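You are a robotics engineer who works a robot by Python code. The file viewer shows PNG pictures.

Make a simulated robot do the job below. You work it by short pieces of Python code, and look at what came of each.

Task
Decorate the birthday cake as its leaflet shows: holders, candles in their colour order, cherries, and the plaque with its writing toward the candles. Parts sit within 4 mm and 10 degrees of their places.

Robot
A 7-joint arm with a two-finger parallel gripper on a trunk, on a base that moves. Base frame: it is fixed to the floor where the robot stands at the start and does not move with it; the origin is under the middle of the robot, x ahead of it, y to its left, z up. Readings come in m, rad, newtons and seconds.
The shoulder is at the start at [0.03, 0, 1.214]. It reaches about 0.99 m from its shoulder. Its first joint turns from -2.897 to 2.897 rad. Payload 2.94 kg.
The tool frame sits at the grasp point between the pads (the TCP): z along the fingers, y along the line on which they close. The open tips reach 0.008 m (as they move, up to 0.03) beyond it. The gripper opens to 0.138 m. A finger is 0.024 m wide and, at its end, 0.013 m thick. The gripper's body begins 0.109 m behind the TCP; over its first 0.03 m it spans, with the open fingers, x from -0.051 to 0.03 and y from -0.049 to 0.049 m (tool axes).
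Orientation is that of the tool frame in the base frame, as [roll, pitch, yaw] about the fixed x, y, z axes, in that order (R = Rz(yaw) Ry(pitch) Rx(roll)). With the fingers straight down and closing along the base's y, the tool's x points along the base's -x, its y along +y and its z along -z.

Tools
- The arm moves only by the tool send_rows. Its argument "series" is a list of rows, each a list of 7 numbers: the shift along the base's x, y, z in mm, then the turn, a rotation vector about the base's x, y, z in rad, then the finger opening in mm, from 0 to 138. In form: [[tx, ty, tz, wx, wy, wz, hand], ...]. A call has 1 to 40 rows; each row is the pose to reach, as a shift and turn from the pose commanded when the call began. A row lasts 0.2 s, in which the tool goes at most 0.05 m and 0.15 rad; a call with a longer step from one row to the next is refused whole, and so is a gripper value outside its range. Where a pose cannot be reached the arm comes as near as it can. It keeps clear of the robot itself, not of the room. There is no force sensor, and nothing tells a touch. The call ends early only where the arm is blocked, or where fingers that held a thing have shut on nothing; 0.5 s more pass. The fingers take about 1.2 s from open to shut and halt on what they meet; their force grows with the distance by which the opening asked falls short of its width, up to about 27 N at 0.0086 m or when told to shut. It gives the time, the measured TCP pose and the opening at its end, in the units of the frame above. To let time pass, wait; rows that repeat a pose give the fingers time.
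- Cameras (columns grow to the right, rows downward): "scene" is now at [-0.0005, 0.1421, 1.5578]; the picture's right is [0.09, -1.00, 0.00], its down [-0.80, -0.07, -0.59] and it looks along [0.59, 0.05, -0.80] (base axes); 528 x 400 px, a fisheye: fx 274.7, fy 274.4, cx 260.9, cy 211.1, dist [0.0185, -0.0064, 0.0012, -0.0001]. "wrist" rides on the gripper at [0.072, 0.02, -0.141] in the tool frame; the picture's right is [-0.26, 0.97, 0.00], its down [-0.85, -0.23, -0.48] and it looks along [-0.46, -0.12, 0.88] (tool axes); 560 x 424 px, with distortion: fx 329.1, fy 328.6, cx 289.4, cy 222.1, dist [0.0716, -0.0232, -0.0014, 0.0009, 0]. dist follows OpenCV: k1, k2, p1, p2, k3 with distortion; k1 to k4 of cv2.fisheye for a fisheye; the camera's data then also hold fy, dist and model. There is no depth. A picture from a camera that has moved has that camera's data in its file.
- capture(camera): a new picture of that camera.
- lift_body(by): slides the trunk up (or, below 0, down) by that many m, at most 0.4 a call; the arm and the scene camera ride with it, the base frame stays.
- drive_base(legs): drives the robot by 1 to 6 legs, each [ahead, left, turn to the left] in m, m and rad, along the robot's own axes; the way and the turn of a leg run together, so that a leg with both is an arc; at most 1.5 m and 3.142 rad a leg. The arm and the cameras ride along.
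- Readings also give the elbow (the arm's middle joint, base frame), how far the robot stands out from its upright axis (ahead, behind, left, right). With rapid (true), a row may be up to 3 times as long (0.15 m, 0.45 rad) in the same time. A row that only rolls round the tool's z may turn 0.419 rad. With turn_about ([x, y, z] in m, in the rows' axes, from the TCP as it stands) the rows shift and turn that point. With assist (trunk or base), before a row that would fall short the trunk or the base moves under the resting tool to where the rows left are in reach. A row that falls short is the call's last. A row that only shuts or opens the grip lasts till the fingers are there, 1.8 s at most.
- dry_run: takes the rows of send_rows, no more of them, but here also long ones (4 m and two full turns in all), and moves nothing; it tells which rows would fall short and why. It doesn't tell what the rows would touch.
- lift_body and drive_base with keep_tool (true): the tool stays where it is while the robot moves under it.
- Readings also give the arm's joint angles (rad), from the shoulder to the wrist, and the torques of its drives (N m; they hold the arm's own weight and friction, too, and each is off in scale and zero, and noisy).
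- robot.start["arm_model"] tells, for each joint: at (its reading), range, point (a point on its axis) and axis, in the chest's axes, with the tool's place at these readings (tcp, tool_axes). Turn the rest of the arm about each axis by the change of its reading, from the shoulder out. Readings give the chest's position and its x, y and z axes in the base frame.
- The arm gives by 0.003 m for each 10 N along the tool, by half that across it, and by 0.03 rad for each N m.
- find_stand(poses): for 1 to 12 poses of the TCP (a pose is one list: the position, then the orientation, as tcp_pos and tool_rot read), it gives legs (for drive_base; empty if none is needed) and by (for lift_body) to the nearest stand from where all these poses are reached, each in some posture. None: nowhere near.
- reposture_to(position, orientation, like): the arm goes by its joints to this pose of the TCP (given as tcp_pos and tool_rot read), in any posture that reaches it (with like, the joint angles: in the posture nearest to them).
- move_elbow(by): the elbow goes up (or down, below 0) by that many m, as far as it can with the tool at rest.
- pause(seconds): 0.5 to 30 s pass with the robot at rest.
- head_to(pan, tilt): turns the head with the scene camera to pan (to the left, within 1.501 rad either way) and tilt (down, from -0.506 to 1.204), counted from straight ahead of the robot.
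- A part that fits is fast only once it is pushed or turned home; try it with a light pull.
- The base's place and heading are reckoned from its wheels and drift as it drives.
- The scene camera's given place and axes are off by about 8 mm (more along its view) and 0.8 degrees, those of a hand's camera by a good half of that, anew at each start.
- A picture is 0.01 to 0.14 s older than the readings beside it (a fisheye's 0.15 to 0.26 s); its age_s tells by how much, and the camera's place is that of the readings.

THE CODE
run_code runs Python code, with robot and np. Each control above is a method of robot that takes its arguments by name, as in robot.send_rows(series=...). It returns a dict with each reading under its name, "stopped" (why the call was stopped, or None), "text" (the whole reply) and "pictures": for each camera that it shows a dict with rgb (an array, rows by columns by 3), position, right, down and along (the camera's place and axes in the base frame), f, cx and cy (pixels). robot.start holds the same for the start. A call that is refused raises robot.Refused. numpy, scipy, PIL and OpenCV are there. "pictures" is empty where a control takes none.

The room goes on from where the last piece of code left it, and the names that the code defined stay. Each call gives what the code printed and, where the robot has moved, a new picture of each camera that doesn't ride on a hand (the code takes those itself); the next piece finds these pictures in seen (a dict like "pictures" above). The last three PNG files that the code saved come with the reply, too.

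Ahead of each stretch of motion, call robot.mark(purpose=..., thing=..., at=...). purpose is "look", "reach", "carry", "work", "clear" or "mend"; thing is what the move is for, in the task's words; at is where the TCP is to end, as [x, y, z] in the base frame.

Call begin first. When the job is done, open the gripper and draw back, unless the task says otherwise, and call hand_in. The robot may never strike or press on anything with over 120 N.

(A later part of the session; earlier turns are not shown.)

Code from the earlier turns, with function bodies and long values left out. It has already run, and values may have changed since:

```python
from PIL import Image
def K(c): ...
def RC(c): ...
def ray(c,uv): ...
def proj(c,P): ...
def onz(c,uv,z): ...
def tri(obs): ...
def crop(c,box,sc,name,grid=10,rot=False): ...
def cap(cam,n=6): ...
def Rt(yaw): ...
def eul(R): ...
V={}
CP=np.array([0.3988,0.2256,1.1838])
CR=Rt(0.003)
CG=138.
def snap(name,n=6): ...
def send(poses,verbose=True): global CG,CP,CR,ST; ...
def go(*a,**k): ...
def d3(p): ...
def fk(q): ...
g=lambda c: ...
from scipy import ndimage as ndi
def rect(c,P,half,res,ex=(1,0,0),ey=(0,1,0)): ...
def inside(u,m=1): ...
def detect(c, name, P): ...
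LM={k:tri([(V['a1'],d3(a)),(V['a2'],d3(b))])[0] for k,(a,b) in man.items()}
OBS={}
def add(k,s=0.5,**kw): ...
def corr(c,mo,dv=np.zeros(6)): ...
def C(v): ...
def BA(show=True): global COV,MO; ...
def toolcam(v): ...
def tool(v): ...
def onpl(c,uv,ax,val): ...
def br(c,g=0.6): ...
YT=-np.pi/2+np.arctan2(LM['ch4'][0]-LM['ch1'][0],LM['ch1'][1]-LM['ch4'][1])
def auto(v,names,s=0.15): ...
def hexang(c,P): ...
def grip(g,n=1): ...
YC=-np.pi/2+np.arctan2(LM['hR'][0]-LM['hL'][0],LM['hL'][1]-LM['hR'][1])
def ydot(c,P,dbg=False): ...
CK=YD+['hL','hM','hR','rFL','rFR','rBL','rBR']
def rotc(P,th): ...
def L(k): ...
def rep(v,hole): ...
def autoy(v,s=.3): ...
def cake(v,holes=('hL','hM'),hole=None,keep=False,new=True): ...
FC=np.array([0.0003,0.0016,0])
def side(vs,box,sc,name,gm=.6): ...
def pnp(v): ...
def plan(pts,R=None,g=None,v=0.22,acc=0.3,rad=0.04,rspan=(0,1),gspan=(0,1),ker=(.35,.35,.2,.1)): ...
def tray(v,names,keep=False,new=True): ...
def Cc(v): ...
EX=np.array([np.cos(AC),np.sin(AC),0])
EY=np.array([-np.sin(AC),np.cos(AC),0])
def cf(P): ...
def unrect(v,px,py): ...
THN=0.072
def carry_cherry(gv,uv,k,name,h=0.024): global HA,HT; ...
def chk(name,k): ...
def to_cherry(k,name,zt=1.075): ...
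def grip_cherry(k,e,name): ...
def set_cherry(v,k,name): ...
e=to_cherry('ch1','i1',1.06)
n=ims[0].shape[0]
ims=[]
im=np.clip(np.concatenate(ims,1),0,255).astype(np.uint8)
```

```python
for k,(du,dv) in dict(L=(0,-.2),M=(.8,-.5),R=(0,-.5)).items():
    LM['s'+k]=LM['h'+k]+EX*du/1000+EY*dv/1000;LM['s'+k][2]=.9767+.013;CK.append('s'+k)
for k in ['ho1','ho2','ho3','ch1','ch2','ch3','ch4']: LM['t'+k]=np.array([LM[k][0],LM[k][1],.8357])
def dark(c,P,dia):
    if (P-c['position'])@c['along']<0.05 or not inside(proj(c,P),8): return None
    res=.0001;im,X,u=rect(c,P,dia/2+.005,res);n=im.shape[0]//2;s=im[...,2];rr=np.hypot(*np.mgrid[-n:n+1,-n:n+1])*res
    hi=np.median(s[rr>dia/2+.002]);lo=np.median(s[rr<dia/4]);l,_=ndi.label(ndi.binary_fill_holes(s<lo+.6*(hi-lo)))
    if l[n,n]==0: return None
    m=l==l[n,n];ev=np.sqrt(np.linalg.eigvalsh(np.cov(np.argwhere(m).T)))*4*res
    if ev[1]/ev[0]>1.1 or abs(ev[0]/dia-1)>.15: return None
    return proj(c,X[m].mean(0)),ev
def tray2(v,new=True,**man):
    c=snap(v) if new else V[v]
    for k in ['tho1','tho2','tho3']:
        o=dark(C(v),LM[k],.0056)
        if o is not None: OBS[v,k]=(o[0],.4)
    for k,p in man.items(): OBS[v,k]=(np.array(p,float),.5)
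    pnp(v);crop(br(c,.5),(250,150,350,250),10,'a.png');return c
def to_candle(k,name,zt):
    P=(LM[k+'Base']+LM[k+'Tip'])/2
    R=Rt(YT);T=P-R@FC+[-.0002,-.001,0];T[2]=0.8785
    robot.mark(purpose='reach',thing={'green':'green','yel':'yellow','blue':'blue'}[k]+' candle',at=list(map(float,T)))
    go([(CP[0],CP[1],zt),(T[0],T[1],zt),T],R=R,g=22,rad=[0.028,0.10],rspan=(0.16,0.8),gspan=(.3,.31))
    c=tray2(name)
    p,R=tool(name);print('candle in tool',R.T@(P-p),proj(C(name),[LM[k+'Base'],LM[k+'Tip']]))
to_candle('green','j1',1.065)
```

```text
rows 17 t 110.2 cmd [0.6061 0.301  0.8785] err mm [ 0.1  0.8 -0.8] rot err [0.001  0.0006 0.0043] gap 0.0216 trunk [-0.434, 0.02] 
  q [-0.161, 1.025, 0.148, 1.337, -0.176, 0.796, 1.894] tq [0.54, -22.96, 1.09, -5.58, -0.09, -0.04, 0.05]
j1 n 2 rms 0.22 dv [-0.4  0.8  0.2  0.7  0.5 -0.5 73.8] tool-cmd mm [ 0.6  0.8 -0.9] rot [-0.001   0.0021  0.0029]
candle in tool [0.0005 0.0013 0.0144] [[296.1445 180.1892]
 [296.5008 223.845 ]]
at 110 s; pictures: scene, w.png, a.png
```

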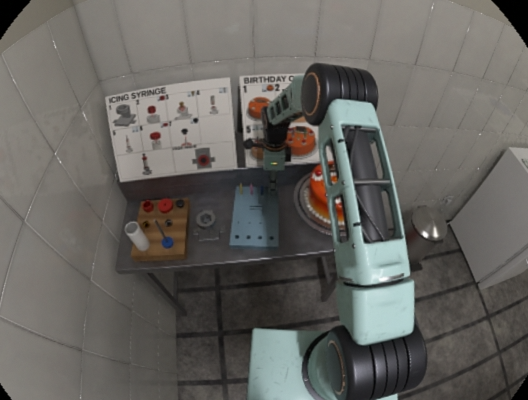

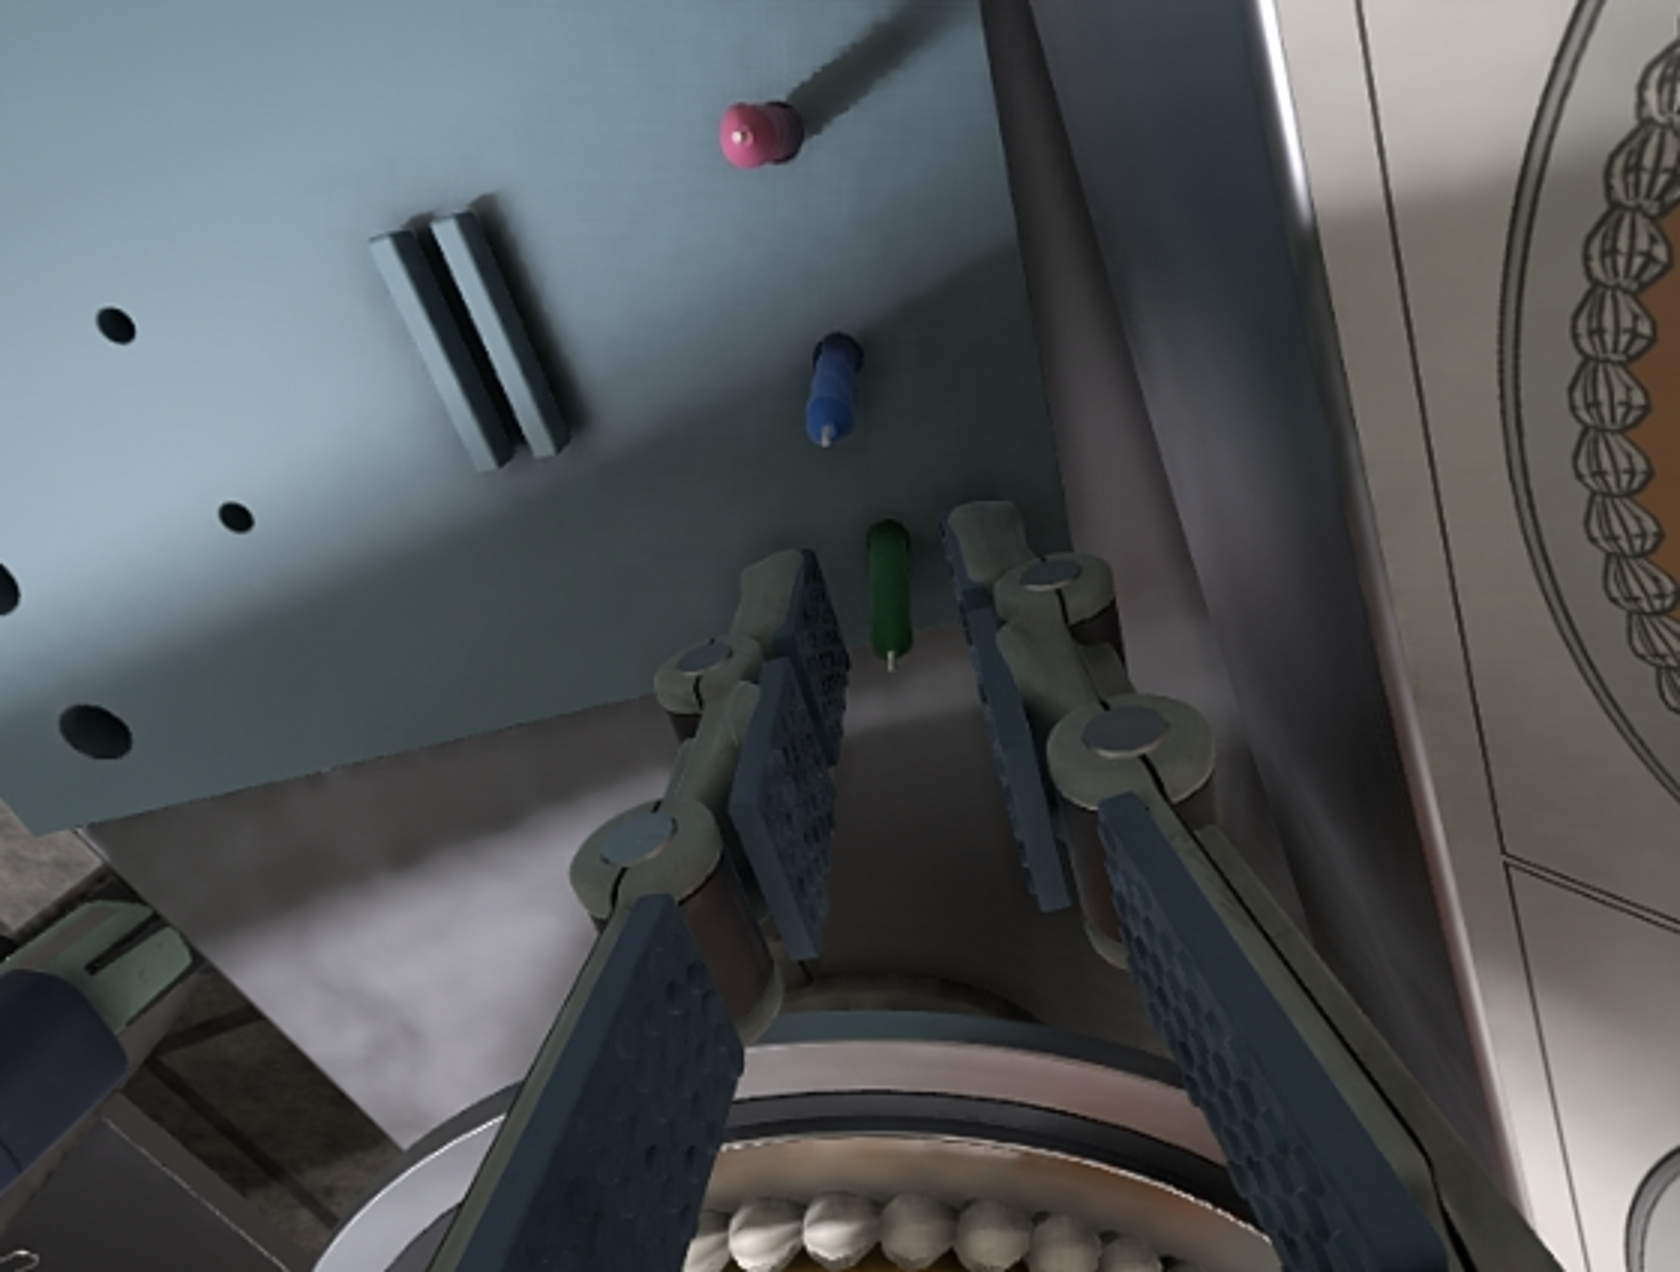

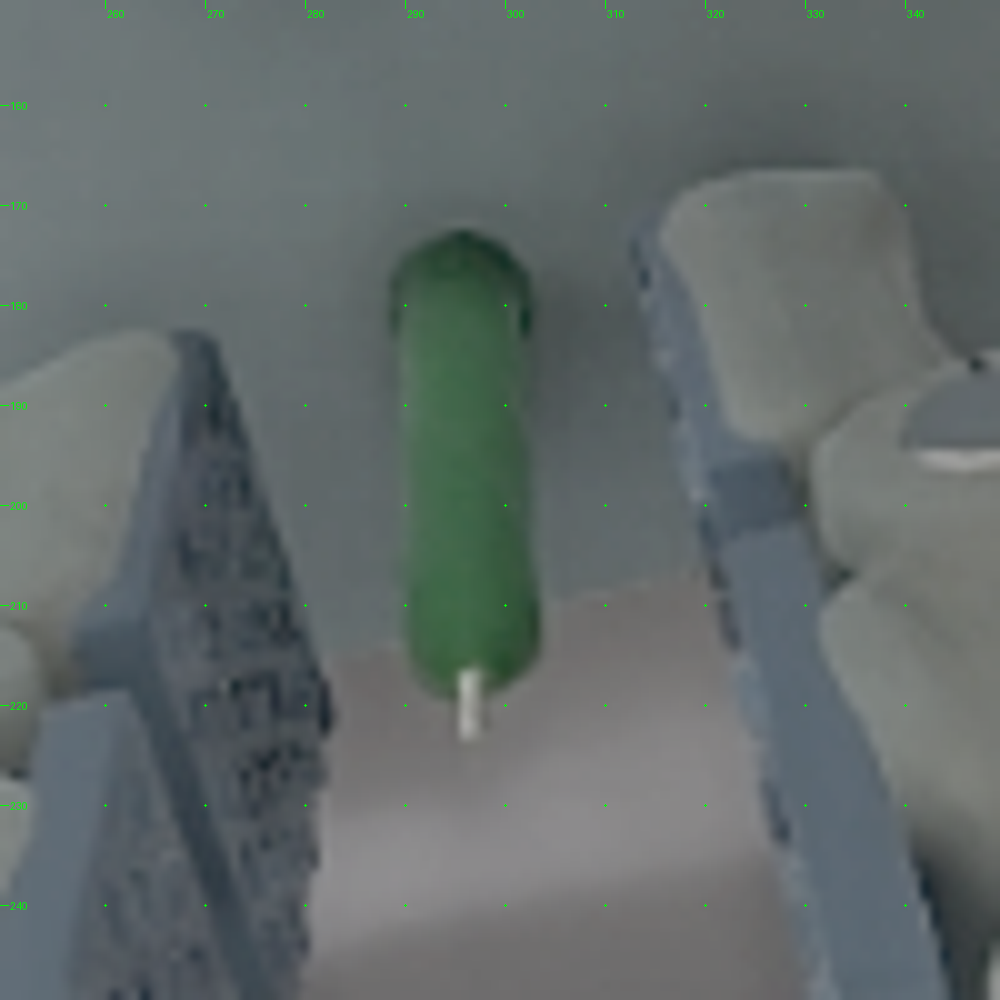

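```python
tray2('j1',False,greenBase=(295.6,179.7),greenTip=(296.4,223),blueBase=d3((838,357)),blueTip=d3((825,443)),pinkTip=d3((737,137)))
p,R=tool('j1');CB=R.T@(LM['greenBase']-p);CTP=R.T@(LM['greenTip']-p);print(CB,CTP)
grip(1.0)
snap('j2')
R=Rt(YC+THN);T=L('sR')-R@CB+[-.0003,-.0003,.024]
robot.mark(purpose='carry',thing='green candle',at=[float(T[0]),float(T[1]),1.035])
go([(CP[0],CP[1],1.105),(T[0],T[1],1.105),T],R=R,rad=[0.10,0.03],rspan=(0.15,0.8))
c=cake('j3',(),None,True)
side(['j1','j2','j3'],(272,140,322,235),11,'a.png',.5)
```

```text
j1 n 7 rms 0.85 dv [-0.6  0.9  0.4  0.  -0.5 -0.4 73.8] tool-cmd mm [ 0.5  0.8 -0.6] rot [-0.0017  0.0011  0.003 ]
[0.0004 0.0016 0.0415] [ 0.0006  0.001  -0.0122]
rows 1 t 111.4 cmd [0.6061 0.301  0.8785] err mm [ 0.1  0.8 -0.8] rot err [0.001  0.0006 0.0043] gap 0.0069 trunk [-0.434, 0.02] 
  q [-0.161, 1.025, 0.148, 1.337, -0.176, 0.794, 1.894] tq [0.3, -22.17, 1.28, -6.32, -0.07, -0.02, 0.01]
rows 18 t 115.1 cmd [0.5557 0.0528 1.0552] err mm [0.  0.  0.4] rot err [-0.0026  0.002  -0.0024] gap 0.0069 trunk [-0.434, 0.02] 
  q [0.321, 0.588, 0.187, 1.588, -0.127, 0.977, 1.216] tq [1.09, -17.99, 0.61, -6.53, -0.08, -0.09, -0.07]
j3 n 11 rms 0.28 dv [-0.3  0.3 -0.   0.3  0.4 -0.1 74.1] tool-cmd mm [0.3 0.5 0.1] rot [-0.0021  0.0018 -0.0012]
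at 115 s; pictures: scene, w.png, a.png
```

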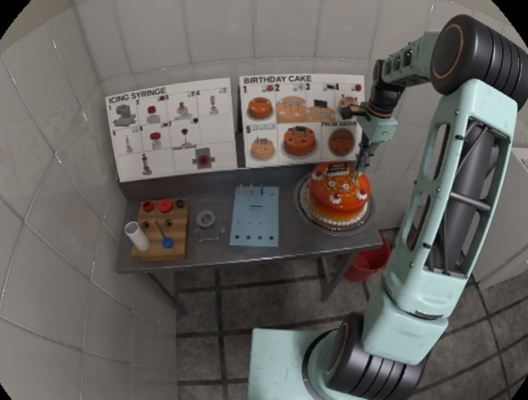

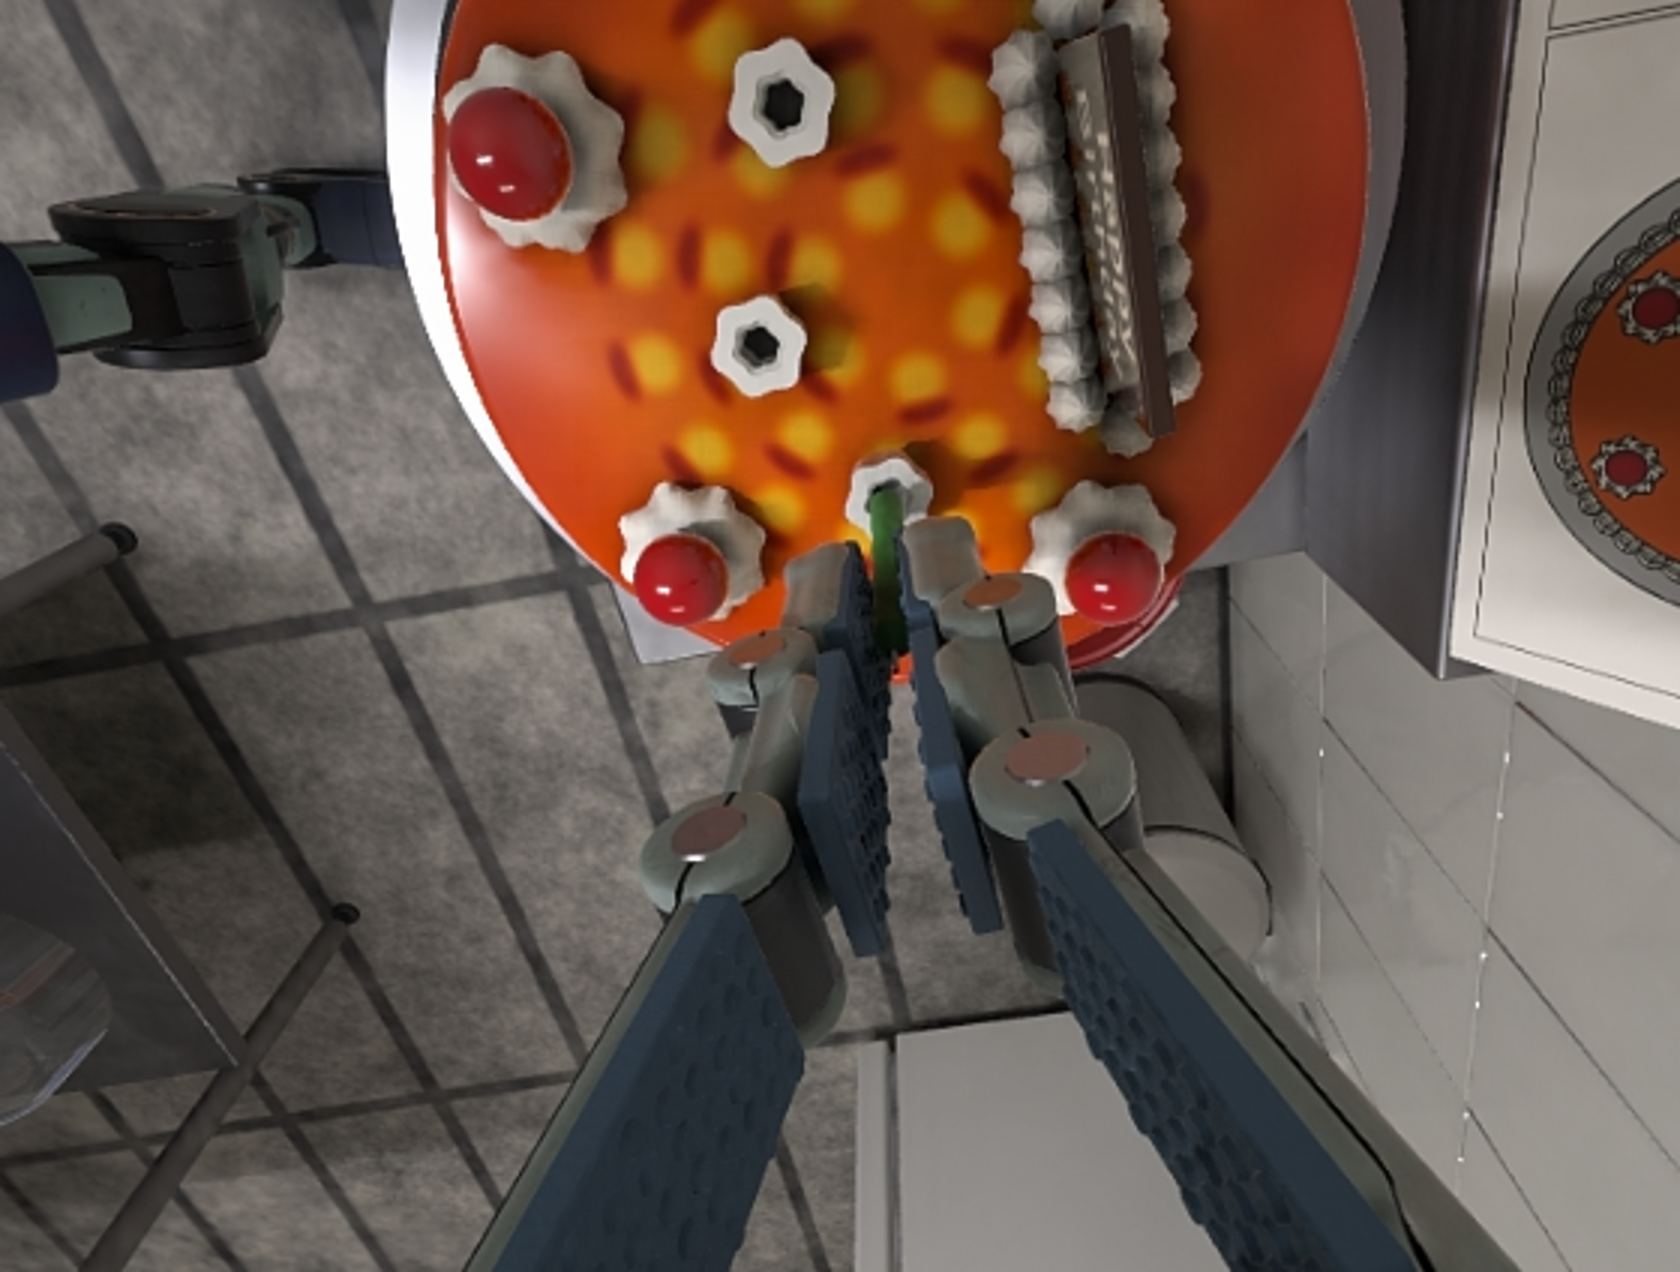

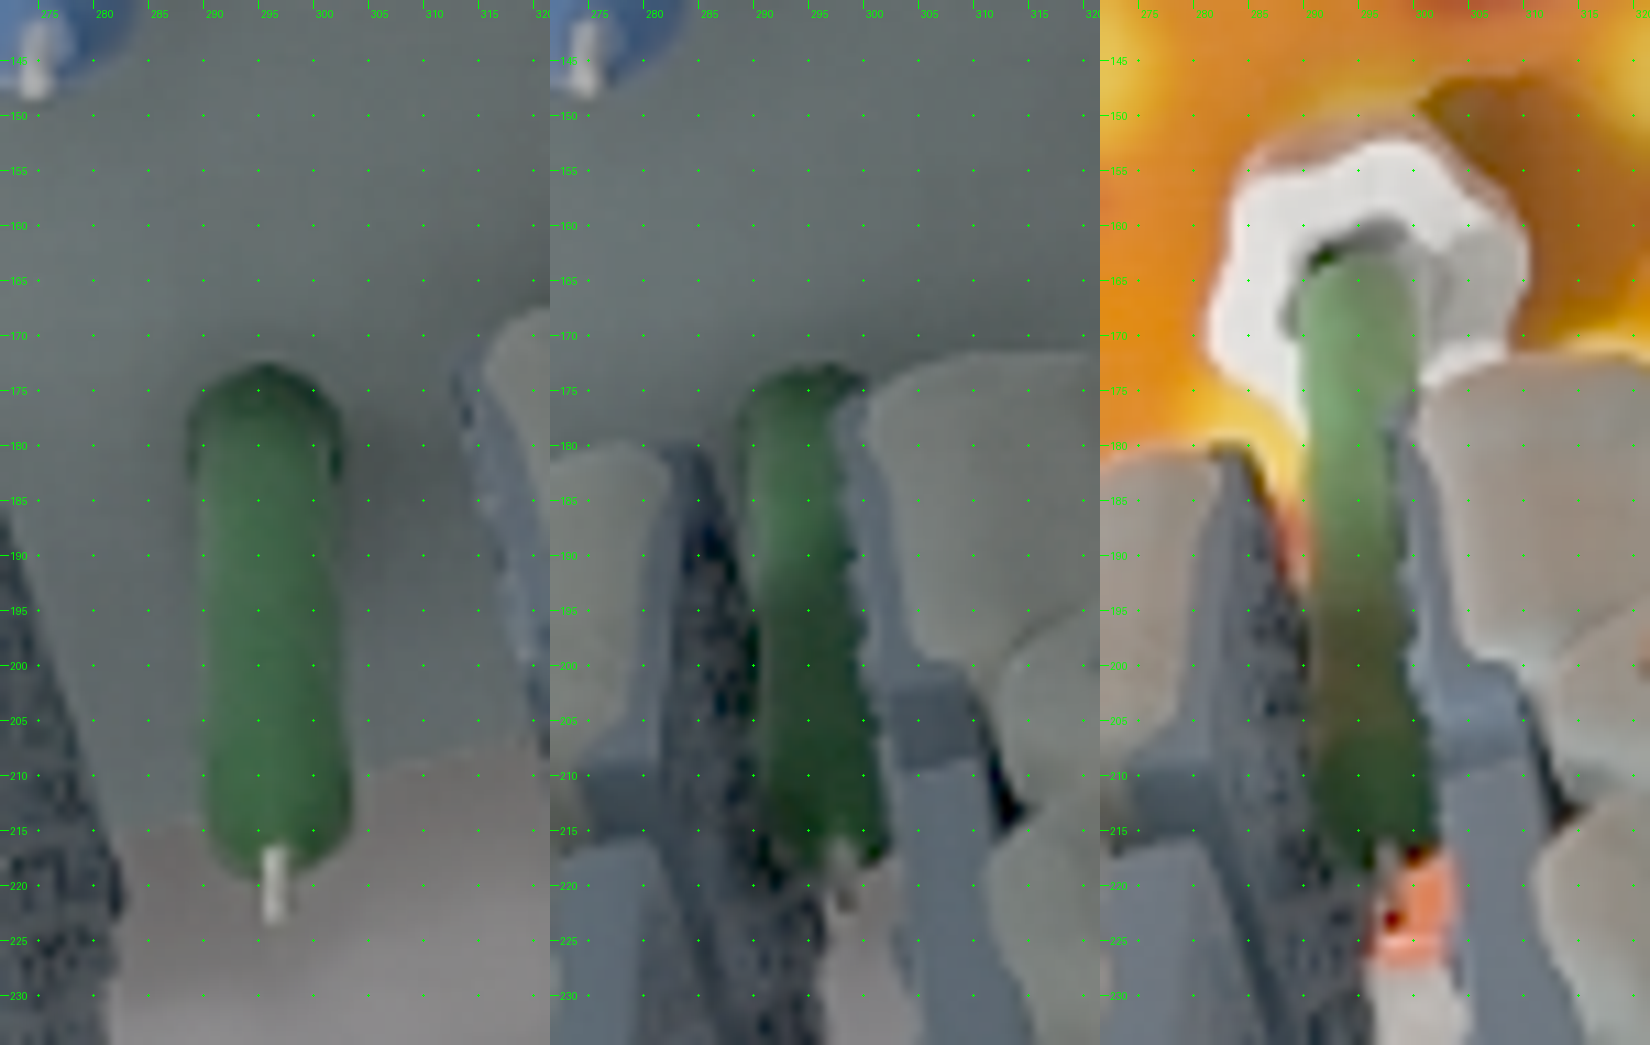

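```python
tc=toolcam('j3')
FT=onpl(tc,(294.7,167.4),0,.0003);TP=onpl(tc,(297.9,222.7),2,CTP[2]);print('foot',FT,'tip',TP)
def cchk(v,k,uv=None):
    p,R=tool(v);print('foot-socket mm',np.round((p+R@FT-L(k))*1000,1),'socket px',proj(C(v),L(k)))
    if uv is not None: print(' by seen socket',np.round((p+R@FT-onz(C(v),uv,L(k)[2]))*1000,1))
cchk('j3','sR',(295.8,166.1))
```

```text
foot [0.0003 0.001  0.0644] tip [ 0.0009  0.0017 -0.0122]
foot-socket mm [-0.7 -0.1  1.2] socket px [295.7867 166.6248]
 by seen socket [-0.7 -0.5  1.2]
at 115 s; pictures: none, as the robot has not moved
```

```python
a=onz(C('d1'),d3((413,343)),.8357)
for z in (.815,.812,.81,.808): print(z,(onz(C('d1'),d3((470,318)),z)-a)*1000)
```

```text
0.815 [  1.598    1.0316 -20.7   ]
0.812 [  0.643    0.2081 -23.7   ]
0.81 [  0.0064  -0.3409 -25.7   ]
0.808 [ -0.6302  -0.89   -27.7   ]
at 115 s; pictures: none, as the robot has not moved
```

```python
T=CP+[.0004,.0002,0]
send([(T+[0,0,-z],CR,CG) for z in (.0003,.0015,.004,.006)])
c=cake('j4',(),None);cchk('j4','sR')
side(['j3','j4'],(272,140,322,235),11,'a.png',.5)
```

```text
rows 4 t 116.3 cmd [0.5561 0.053  1.0492] err mm [ 0.9 -1.4 -0.8] rot err [-0.0026  0.002  -0.0024] gap 0.0069 trunk [-0.434, 0.02] 
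  q [0.319, 0.599, 0.185, 1.588, -0.127, 0.967, 1.216] tq [0.22, -18.3, 0.46, -6.81, -0.12, -0.06, 0.07]
j4 n 11 rms 0.27 dv [-0.2  0.5 -0.2  0.6  0.2 -0.  73.1] tool-cmd mm [1.1 0.1 0.5] rot [-0.004   0.0012 -0.0024]
foot-socket mm [ 0.6 -0.4 -4.4] socket px [293.8734 169.0804]
at 116 s; pictures: scene, a.png
```

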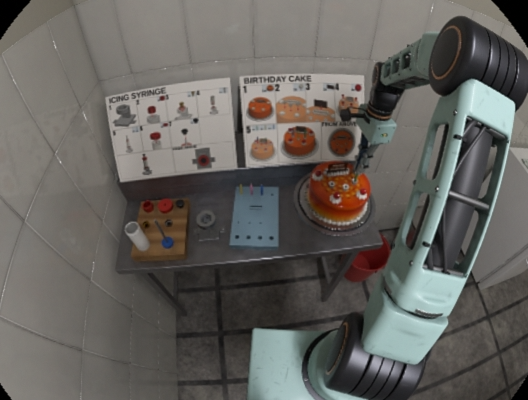

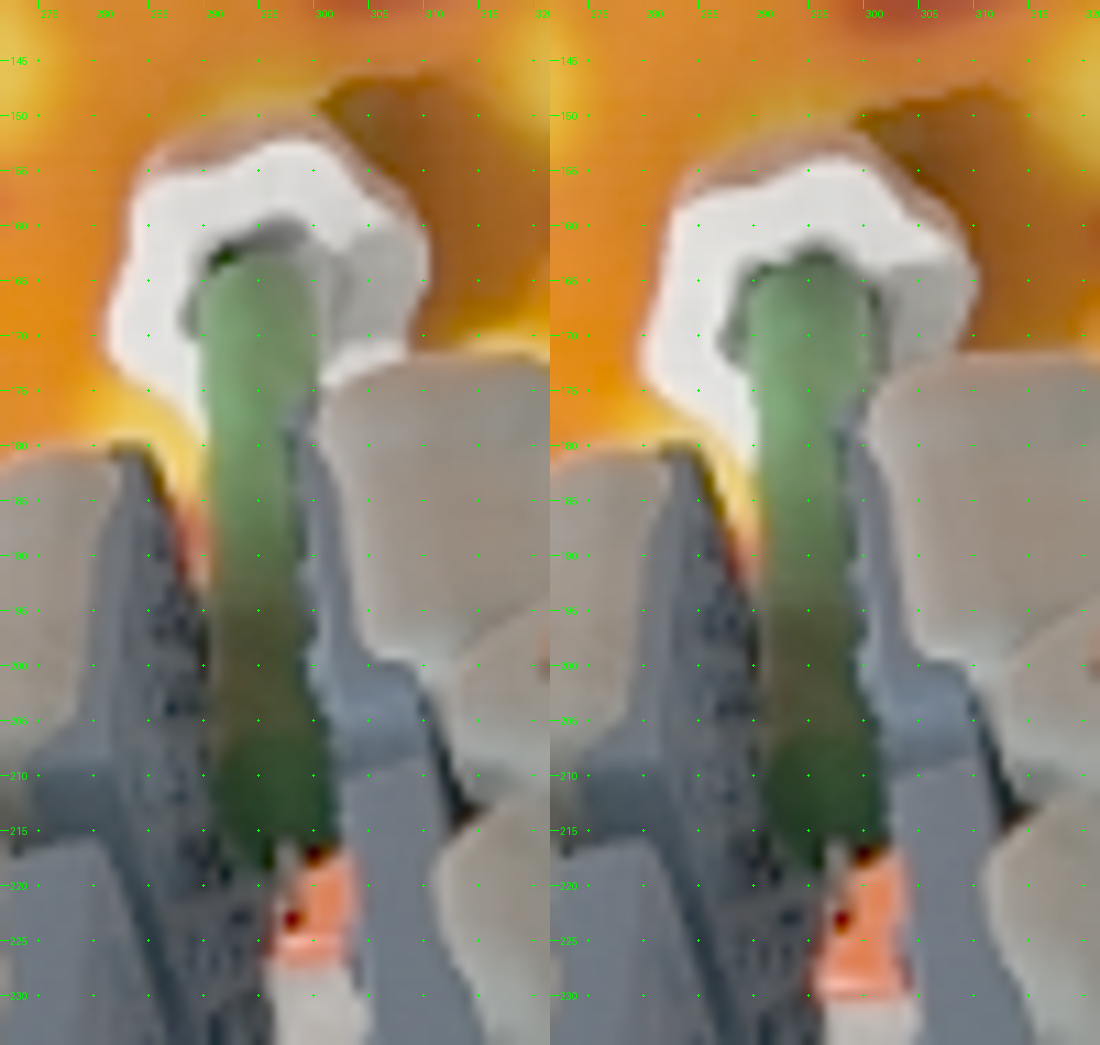

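```python
robot.mark(purpose='work',thing='green candle',at=[float(CP[0]),float(CP[1]),1.044])
go([CP+[-.0005,.0001,-.0085]],acc=0.06,v=0.025,ker=(1,))
c=cake('j5',(),None);cchk('j5','sR')
side(['j4','j5'],(272,140,322,235),11,'a.png',.5)
```

```text
rows 4 t 117.2 cmd [0.5556 0.0531 1.0407] err mm [1.  1.7 2.9] rot err [-0.0021  0.     -0.0024] gap 0.0069 trunk [-0.434, 0.02] 
  q [0.314, 0.607, 0.182, 1.595, -0.129, 0.951, 1.222] tq [-0.14, -16.0, 0.69, -5.51, -0.04, -0.3, 0.03]
j5 n 11 rms 0.31 dv [-0.2  0.   0.3 -0.1  0.2 -0.  74.4] tool-cmd mm [1.3 1.8 2.9] rot [-0.0021 -0.0011 -0.0011]
foot-socket mm [  0.3   1.4 -10.5] socket px [294.3891 175.2506]
at 117 s; pictures: scene, a.png
```

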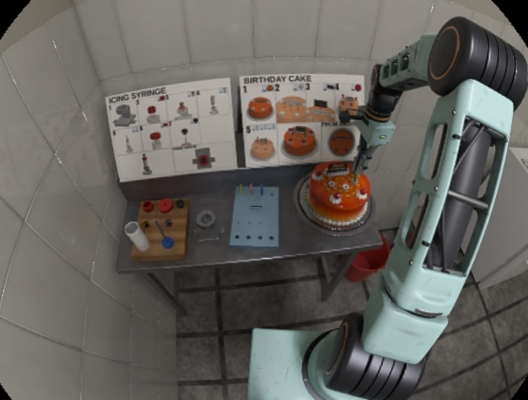

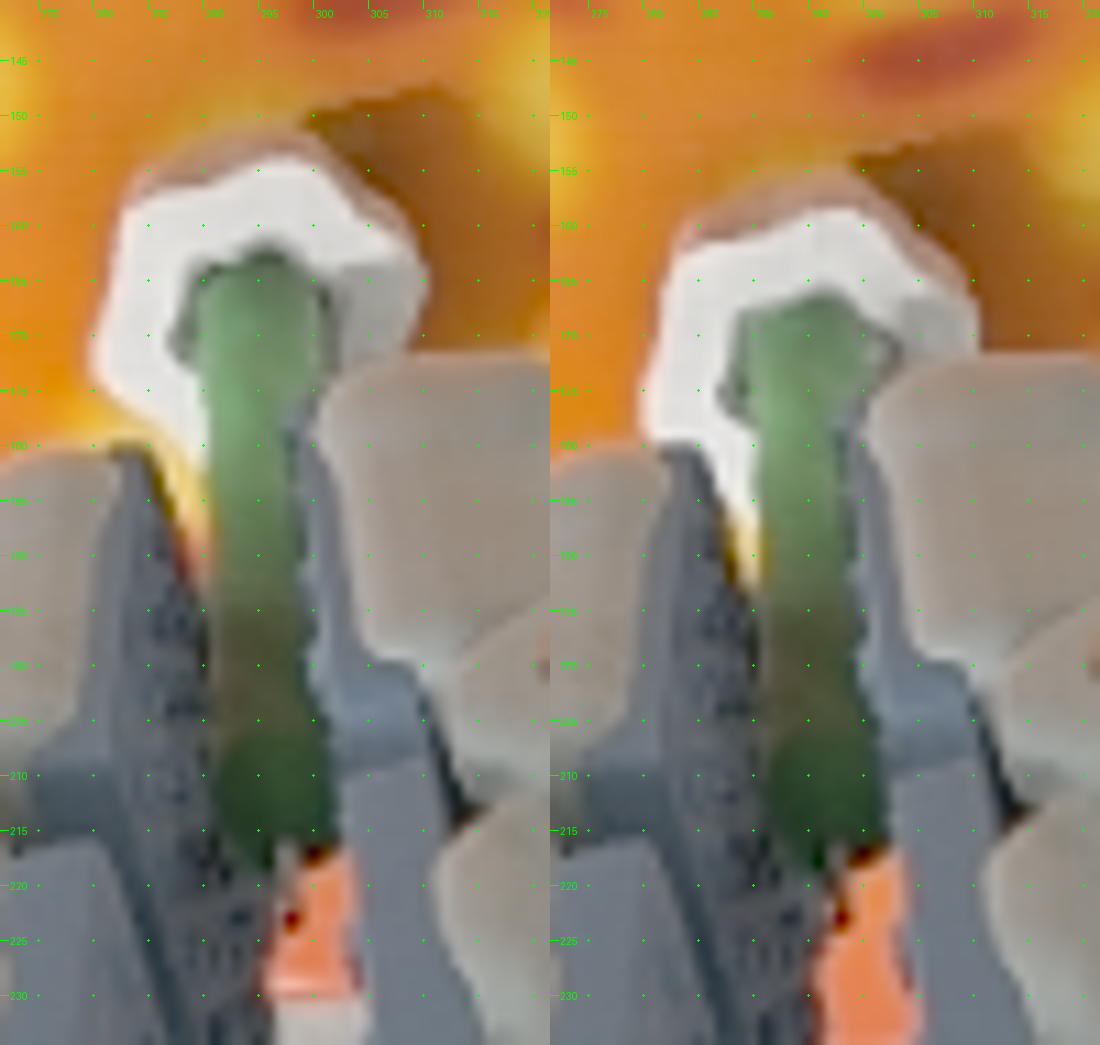

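```python
robot.mark(purpose='clear',thing='green candle',at=[float(CP[0]),float(CP[1]),1.10])
send([(CP+[0.0003,0.0004,.0022],CR,22)]*3)
c=cake('j6',(),None,True)
print(proj(C('j6'),[L('sR'),L('sR')+[0,0,.0766-.0105]]))
side(['j6'],(272,140,322,235),11,'a.png',.5)
```

```text
rows 3 t 118.0 cmd [0.5559 0.0535 1.0429] err mm [0.3 1.3 0.8] rot err [-0.0021  0.     -0.0024] gap 0.0218 trunk [-0.434, 0.02] 
  q [0.314, 0.602, 0.182, 1.6, -0.129, 0.949, 1.22] tq [0.07, -18.69, 1.04, -6.91, -0.14, 0.04, 0.09]
j6 n 11 rms 0.3 dv [-0.2 -0.1  0.3 -0.2  0.3 -0.  74.5] tool-cmd mm [0.4 1.4 0.8] rot [-0.0021 -0.0007 -0.0012]
[[295.2695 175.1988]
 [297.3524 227.1966]]
at 118 s; pictures: scene, w.png, a.png
```

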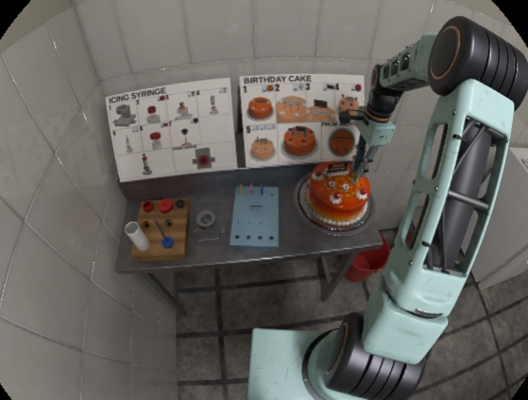

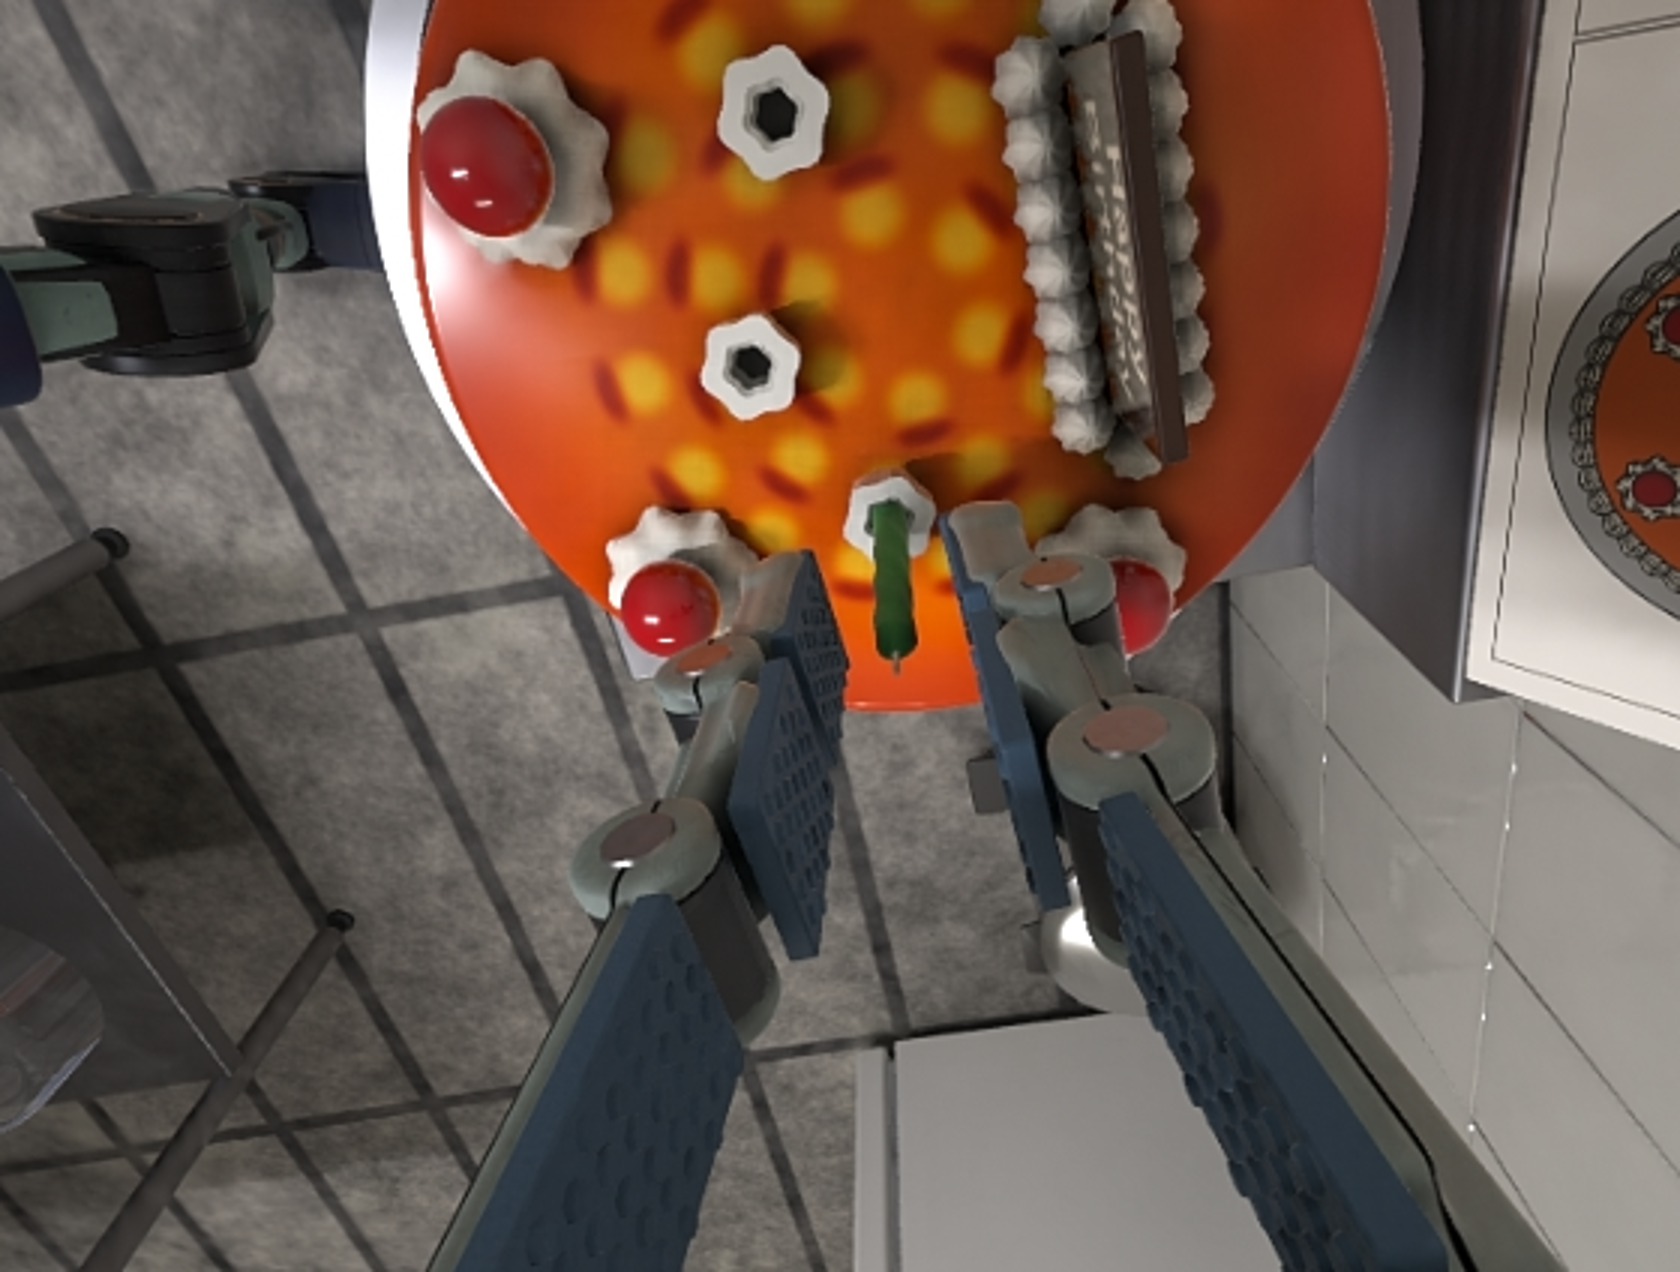

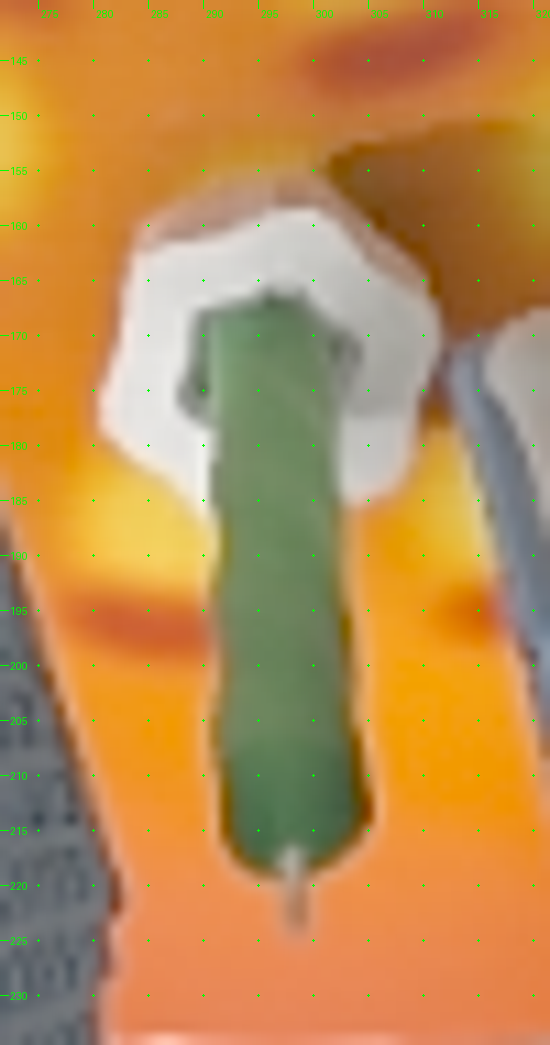

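```python
to_candle('yel','k1',1.108)
```

```text
rows 21 t 122.3 cmd [0.6018 0.4087 0.8785] err mm [ 0.5  1.2 -0.3] rot err [-0.      0.0006  0.0003] gap 0.0218 trunk [-0.434, 0.02] 
  q [-0.339, 1.107, 0.152, 1.159, -0.175, 0.89, 2.049] tq [0.21, -24.17, 0.72, -6.45, -0.12, -0.06, -0.02]
k1 n 3 rms 0.26 dv [-0.8  0.3  0.4  0.1  1.  -0.5 74.5] tool-cmd mm [ 0.3  0.3 -1.4] rot [-0.0011  0.0035  0.0023]
candle in tool [0.001  0.0015 0.0139] [[296.2637 179.296 ]
 [296.9607 223.4989]]
at 122 s; pictures: scene, w.png, a.png
```

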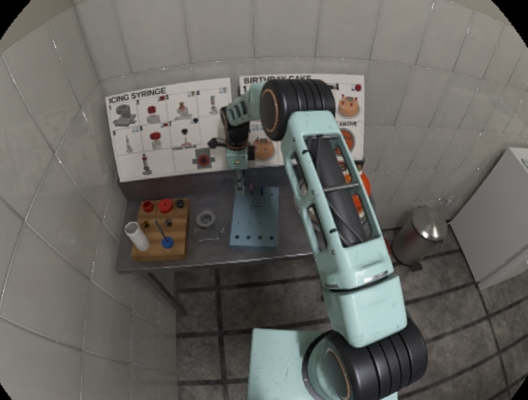

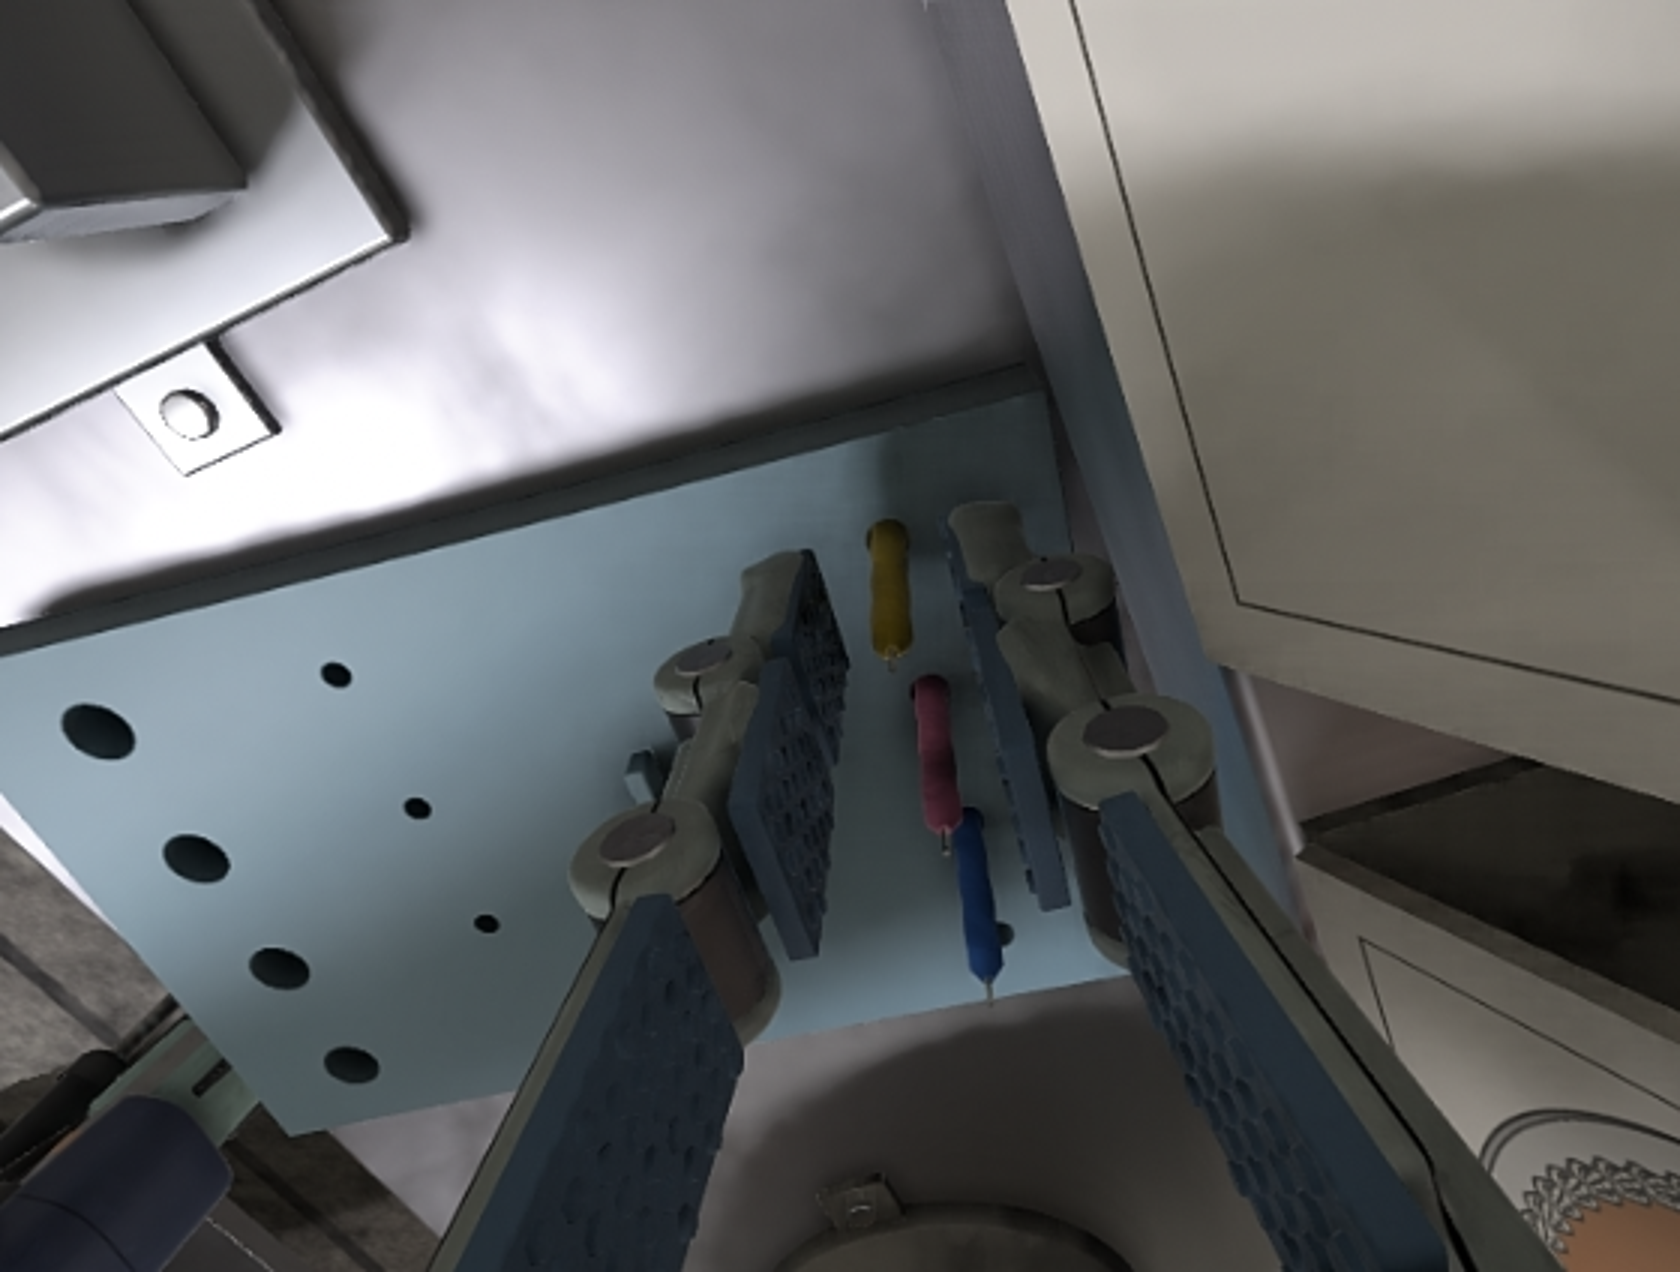

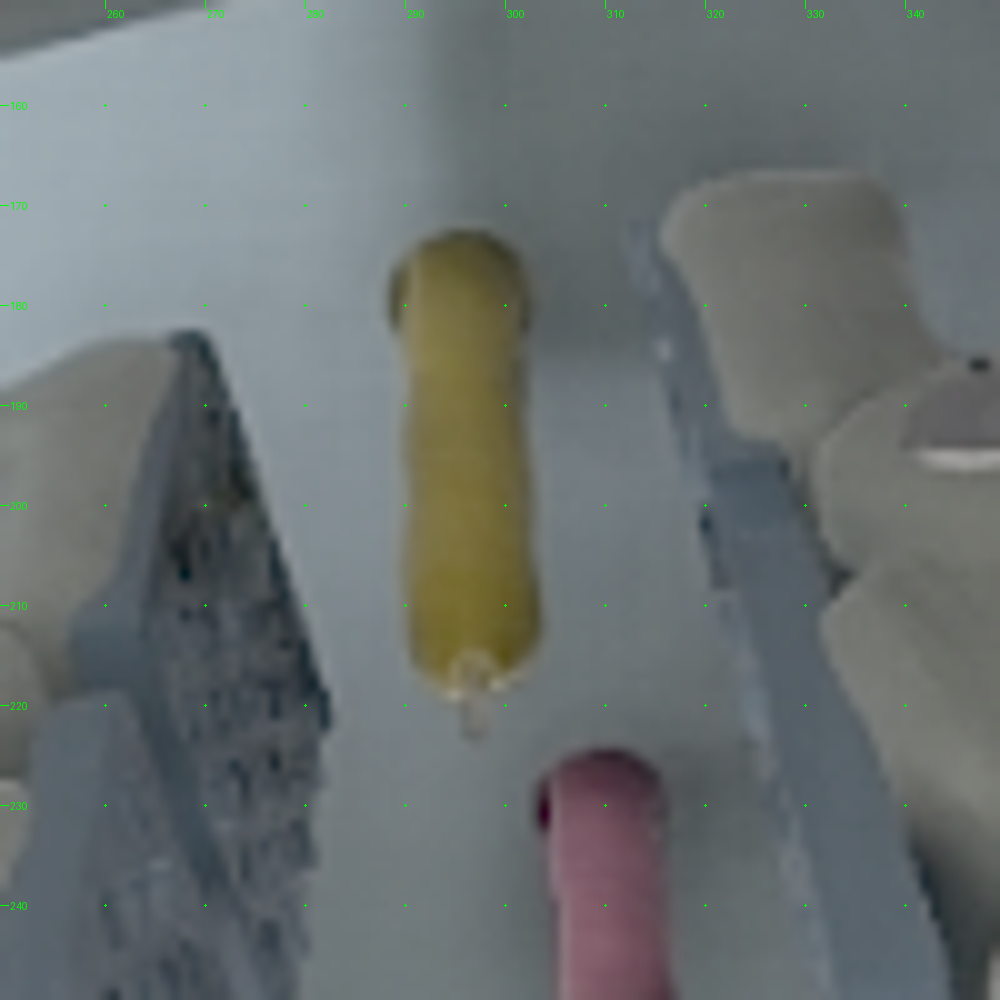

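```python
def carry_candle(k,gv,s,name,**man):
    global CB,CTP,FT
    tray2(gv,False,**man)
    p,R=tool(gv);CB=R.T@(LM[k+'Base']-p);CTP=R.T@(LM[k+'Tip']-p);print(CB,CTP)
    FT=np.array([CB[0],.0011,CB[2]+.0229])
    grip(1.0);snap(name+'a')
    R=Rt(YC+THN);T=L(s)-R@FT+[-.0005,-.0003,.004]
    robot.mark(purpose='carry',thing={'yel':'yellow','blue':'blue'}[k]+' candle',at=[float(T[0]),float(T[1]),1.044])
    go([(CP[0],CP[1],1.105),(T[0],T[1],1.105),T],R=R,rad=[0.10,0.025],rspan=(0.15,0.8))
    c=cake(name,(),None,True);cchk(name,s)
    side([gv,name+'a',name],(272,140,322,235),11,'a.png',.5)
carry_candle('yel','k1','sM','k2',yelBase=(295.6,179.7),yelTip=(296.8,222.8))
```

```text
k1 n 5 rms 0.57 dv [-0.6  0.3  0.6  0.4  0.6 -0.8 74.5] tool-cmd mm [ 0.5  0.3 -1.2] rot [-0.0009  0.0031  0.002 ]
[0.001  0.0017 0.0409] [ 0.001   0.0011 -0.0128]
rows 1 t 123.1 cmd [0.6018 0.4087 0.8785] err mm [ 0.5  1.1 -0.3] rot err [-0.      0.0006  0.0003] gap 0.0068 trunk [-0.434, 0.02] 
  q [-0.339, 1.107, 0.152, 1.159, -0.175, 0.89, 2.049] tq [0.17, -23.28, 1.17, -6.67, -0.09, 0.03, -0.03]
rows 20 t 127.5 cmd [0.5295 0.0844 1.0575] err mm [-0.4  0.8  0.4] rot err [-0.0022  0.0042 -0.    ] gap 0.0068 trunk [-0.434, 0.02] 
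  q [0.29, 0.513, 0.206, 1.712, -0.131, 0.932, 1.276] tq [0.72, -16.76, 0.96, -7.26, -0.04, 0.09, -0.02]
k2 n 10 rms 0.49 dv [-0.4  0.5  0.5  0.3  0.3 -0.  74.5] tool-cmd mm [ 0.   1.1 -0.4] rot [-0.0025  0.0055  0.0005]
foot-socket mm [-0.8  0.7  3.6] socket px [295.8596 165.7927]
at 128 s; pictures: scene, w.png, a.png
```

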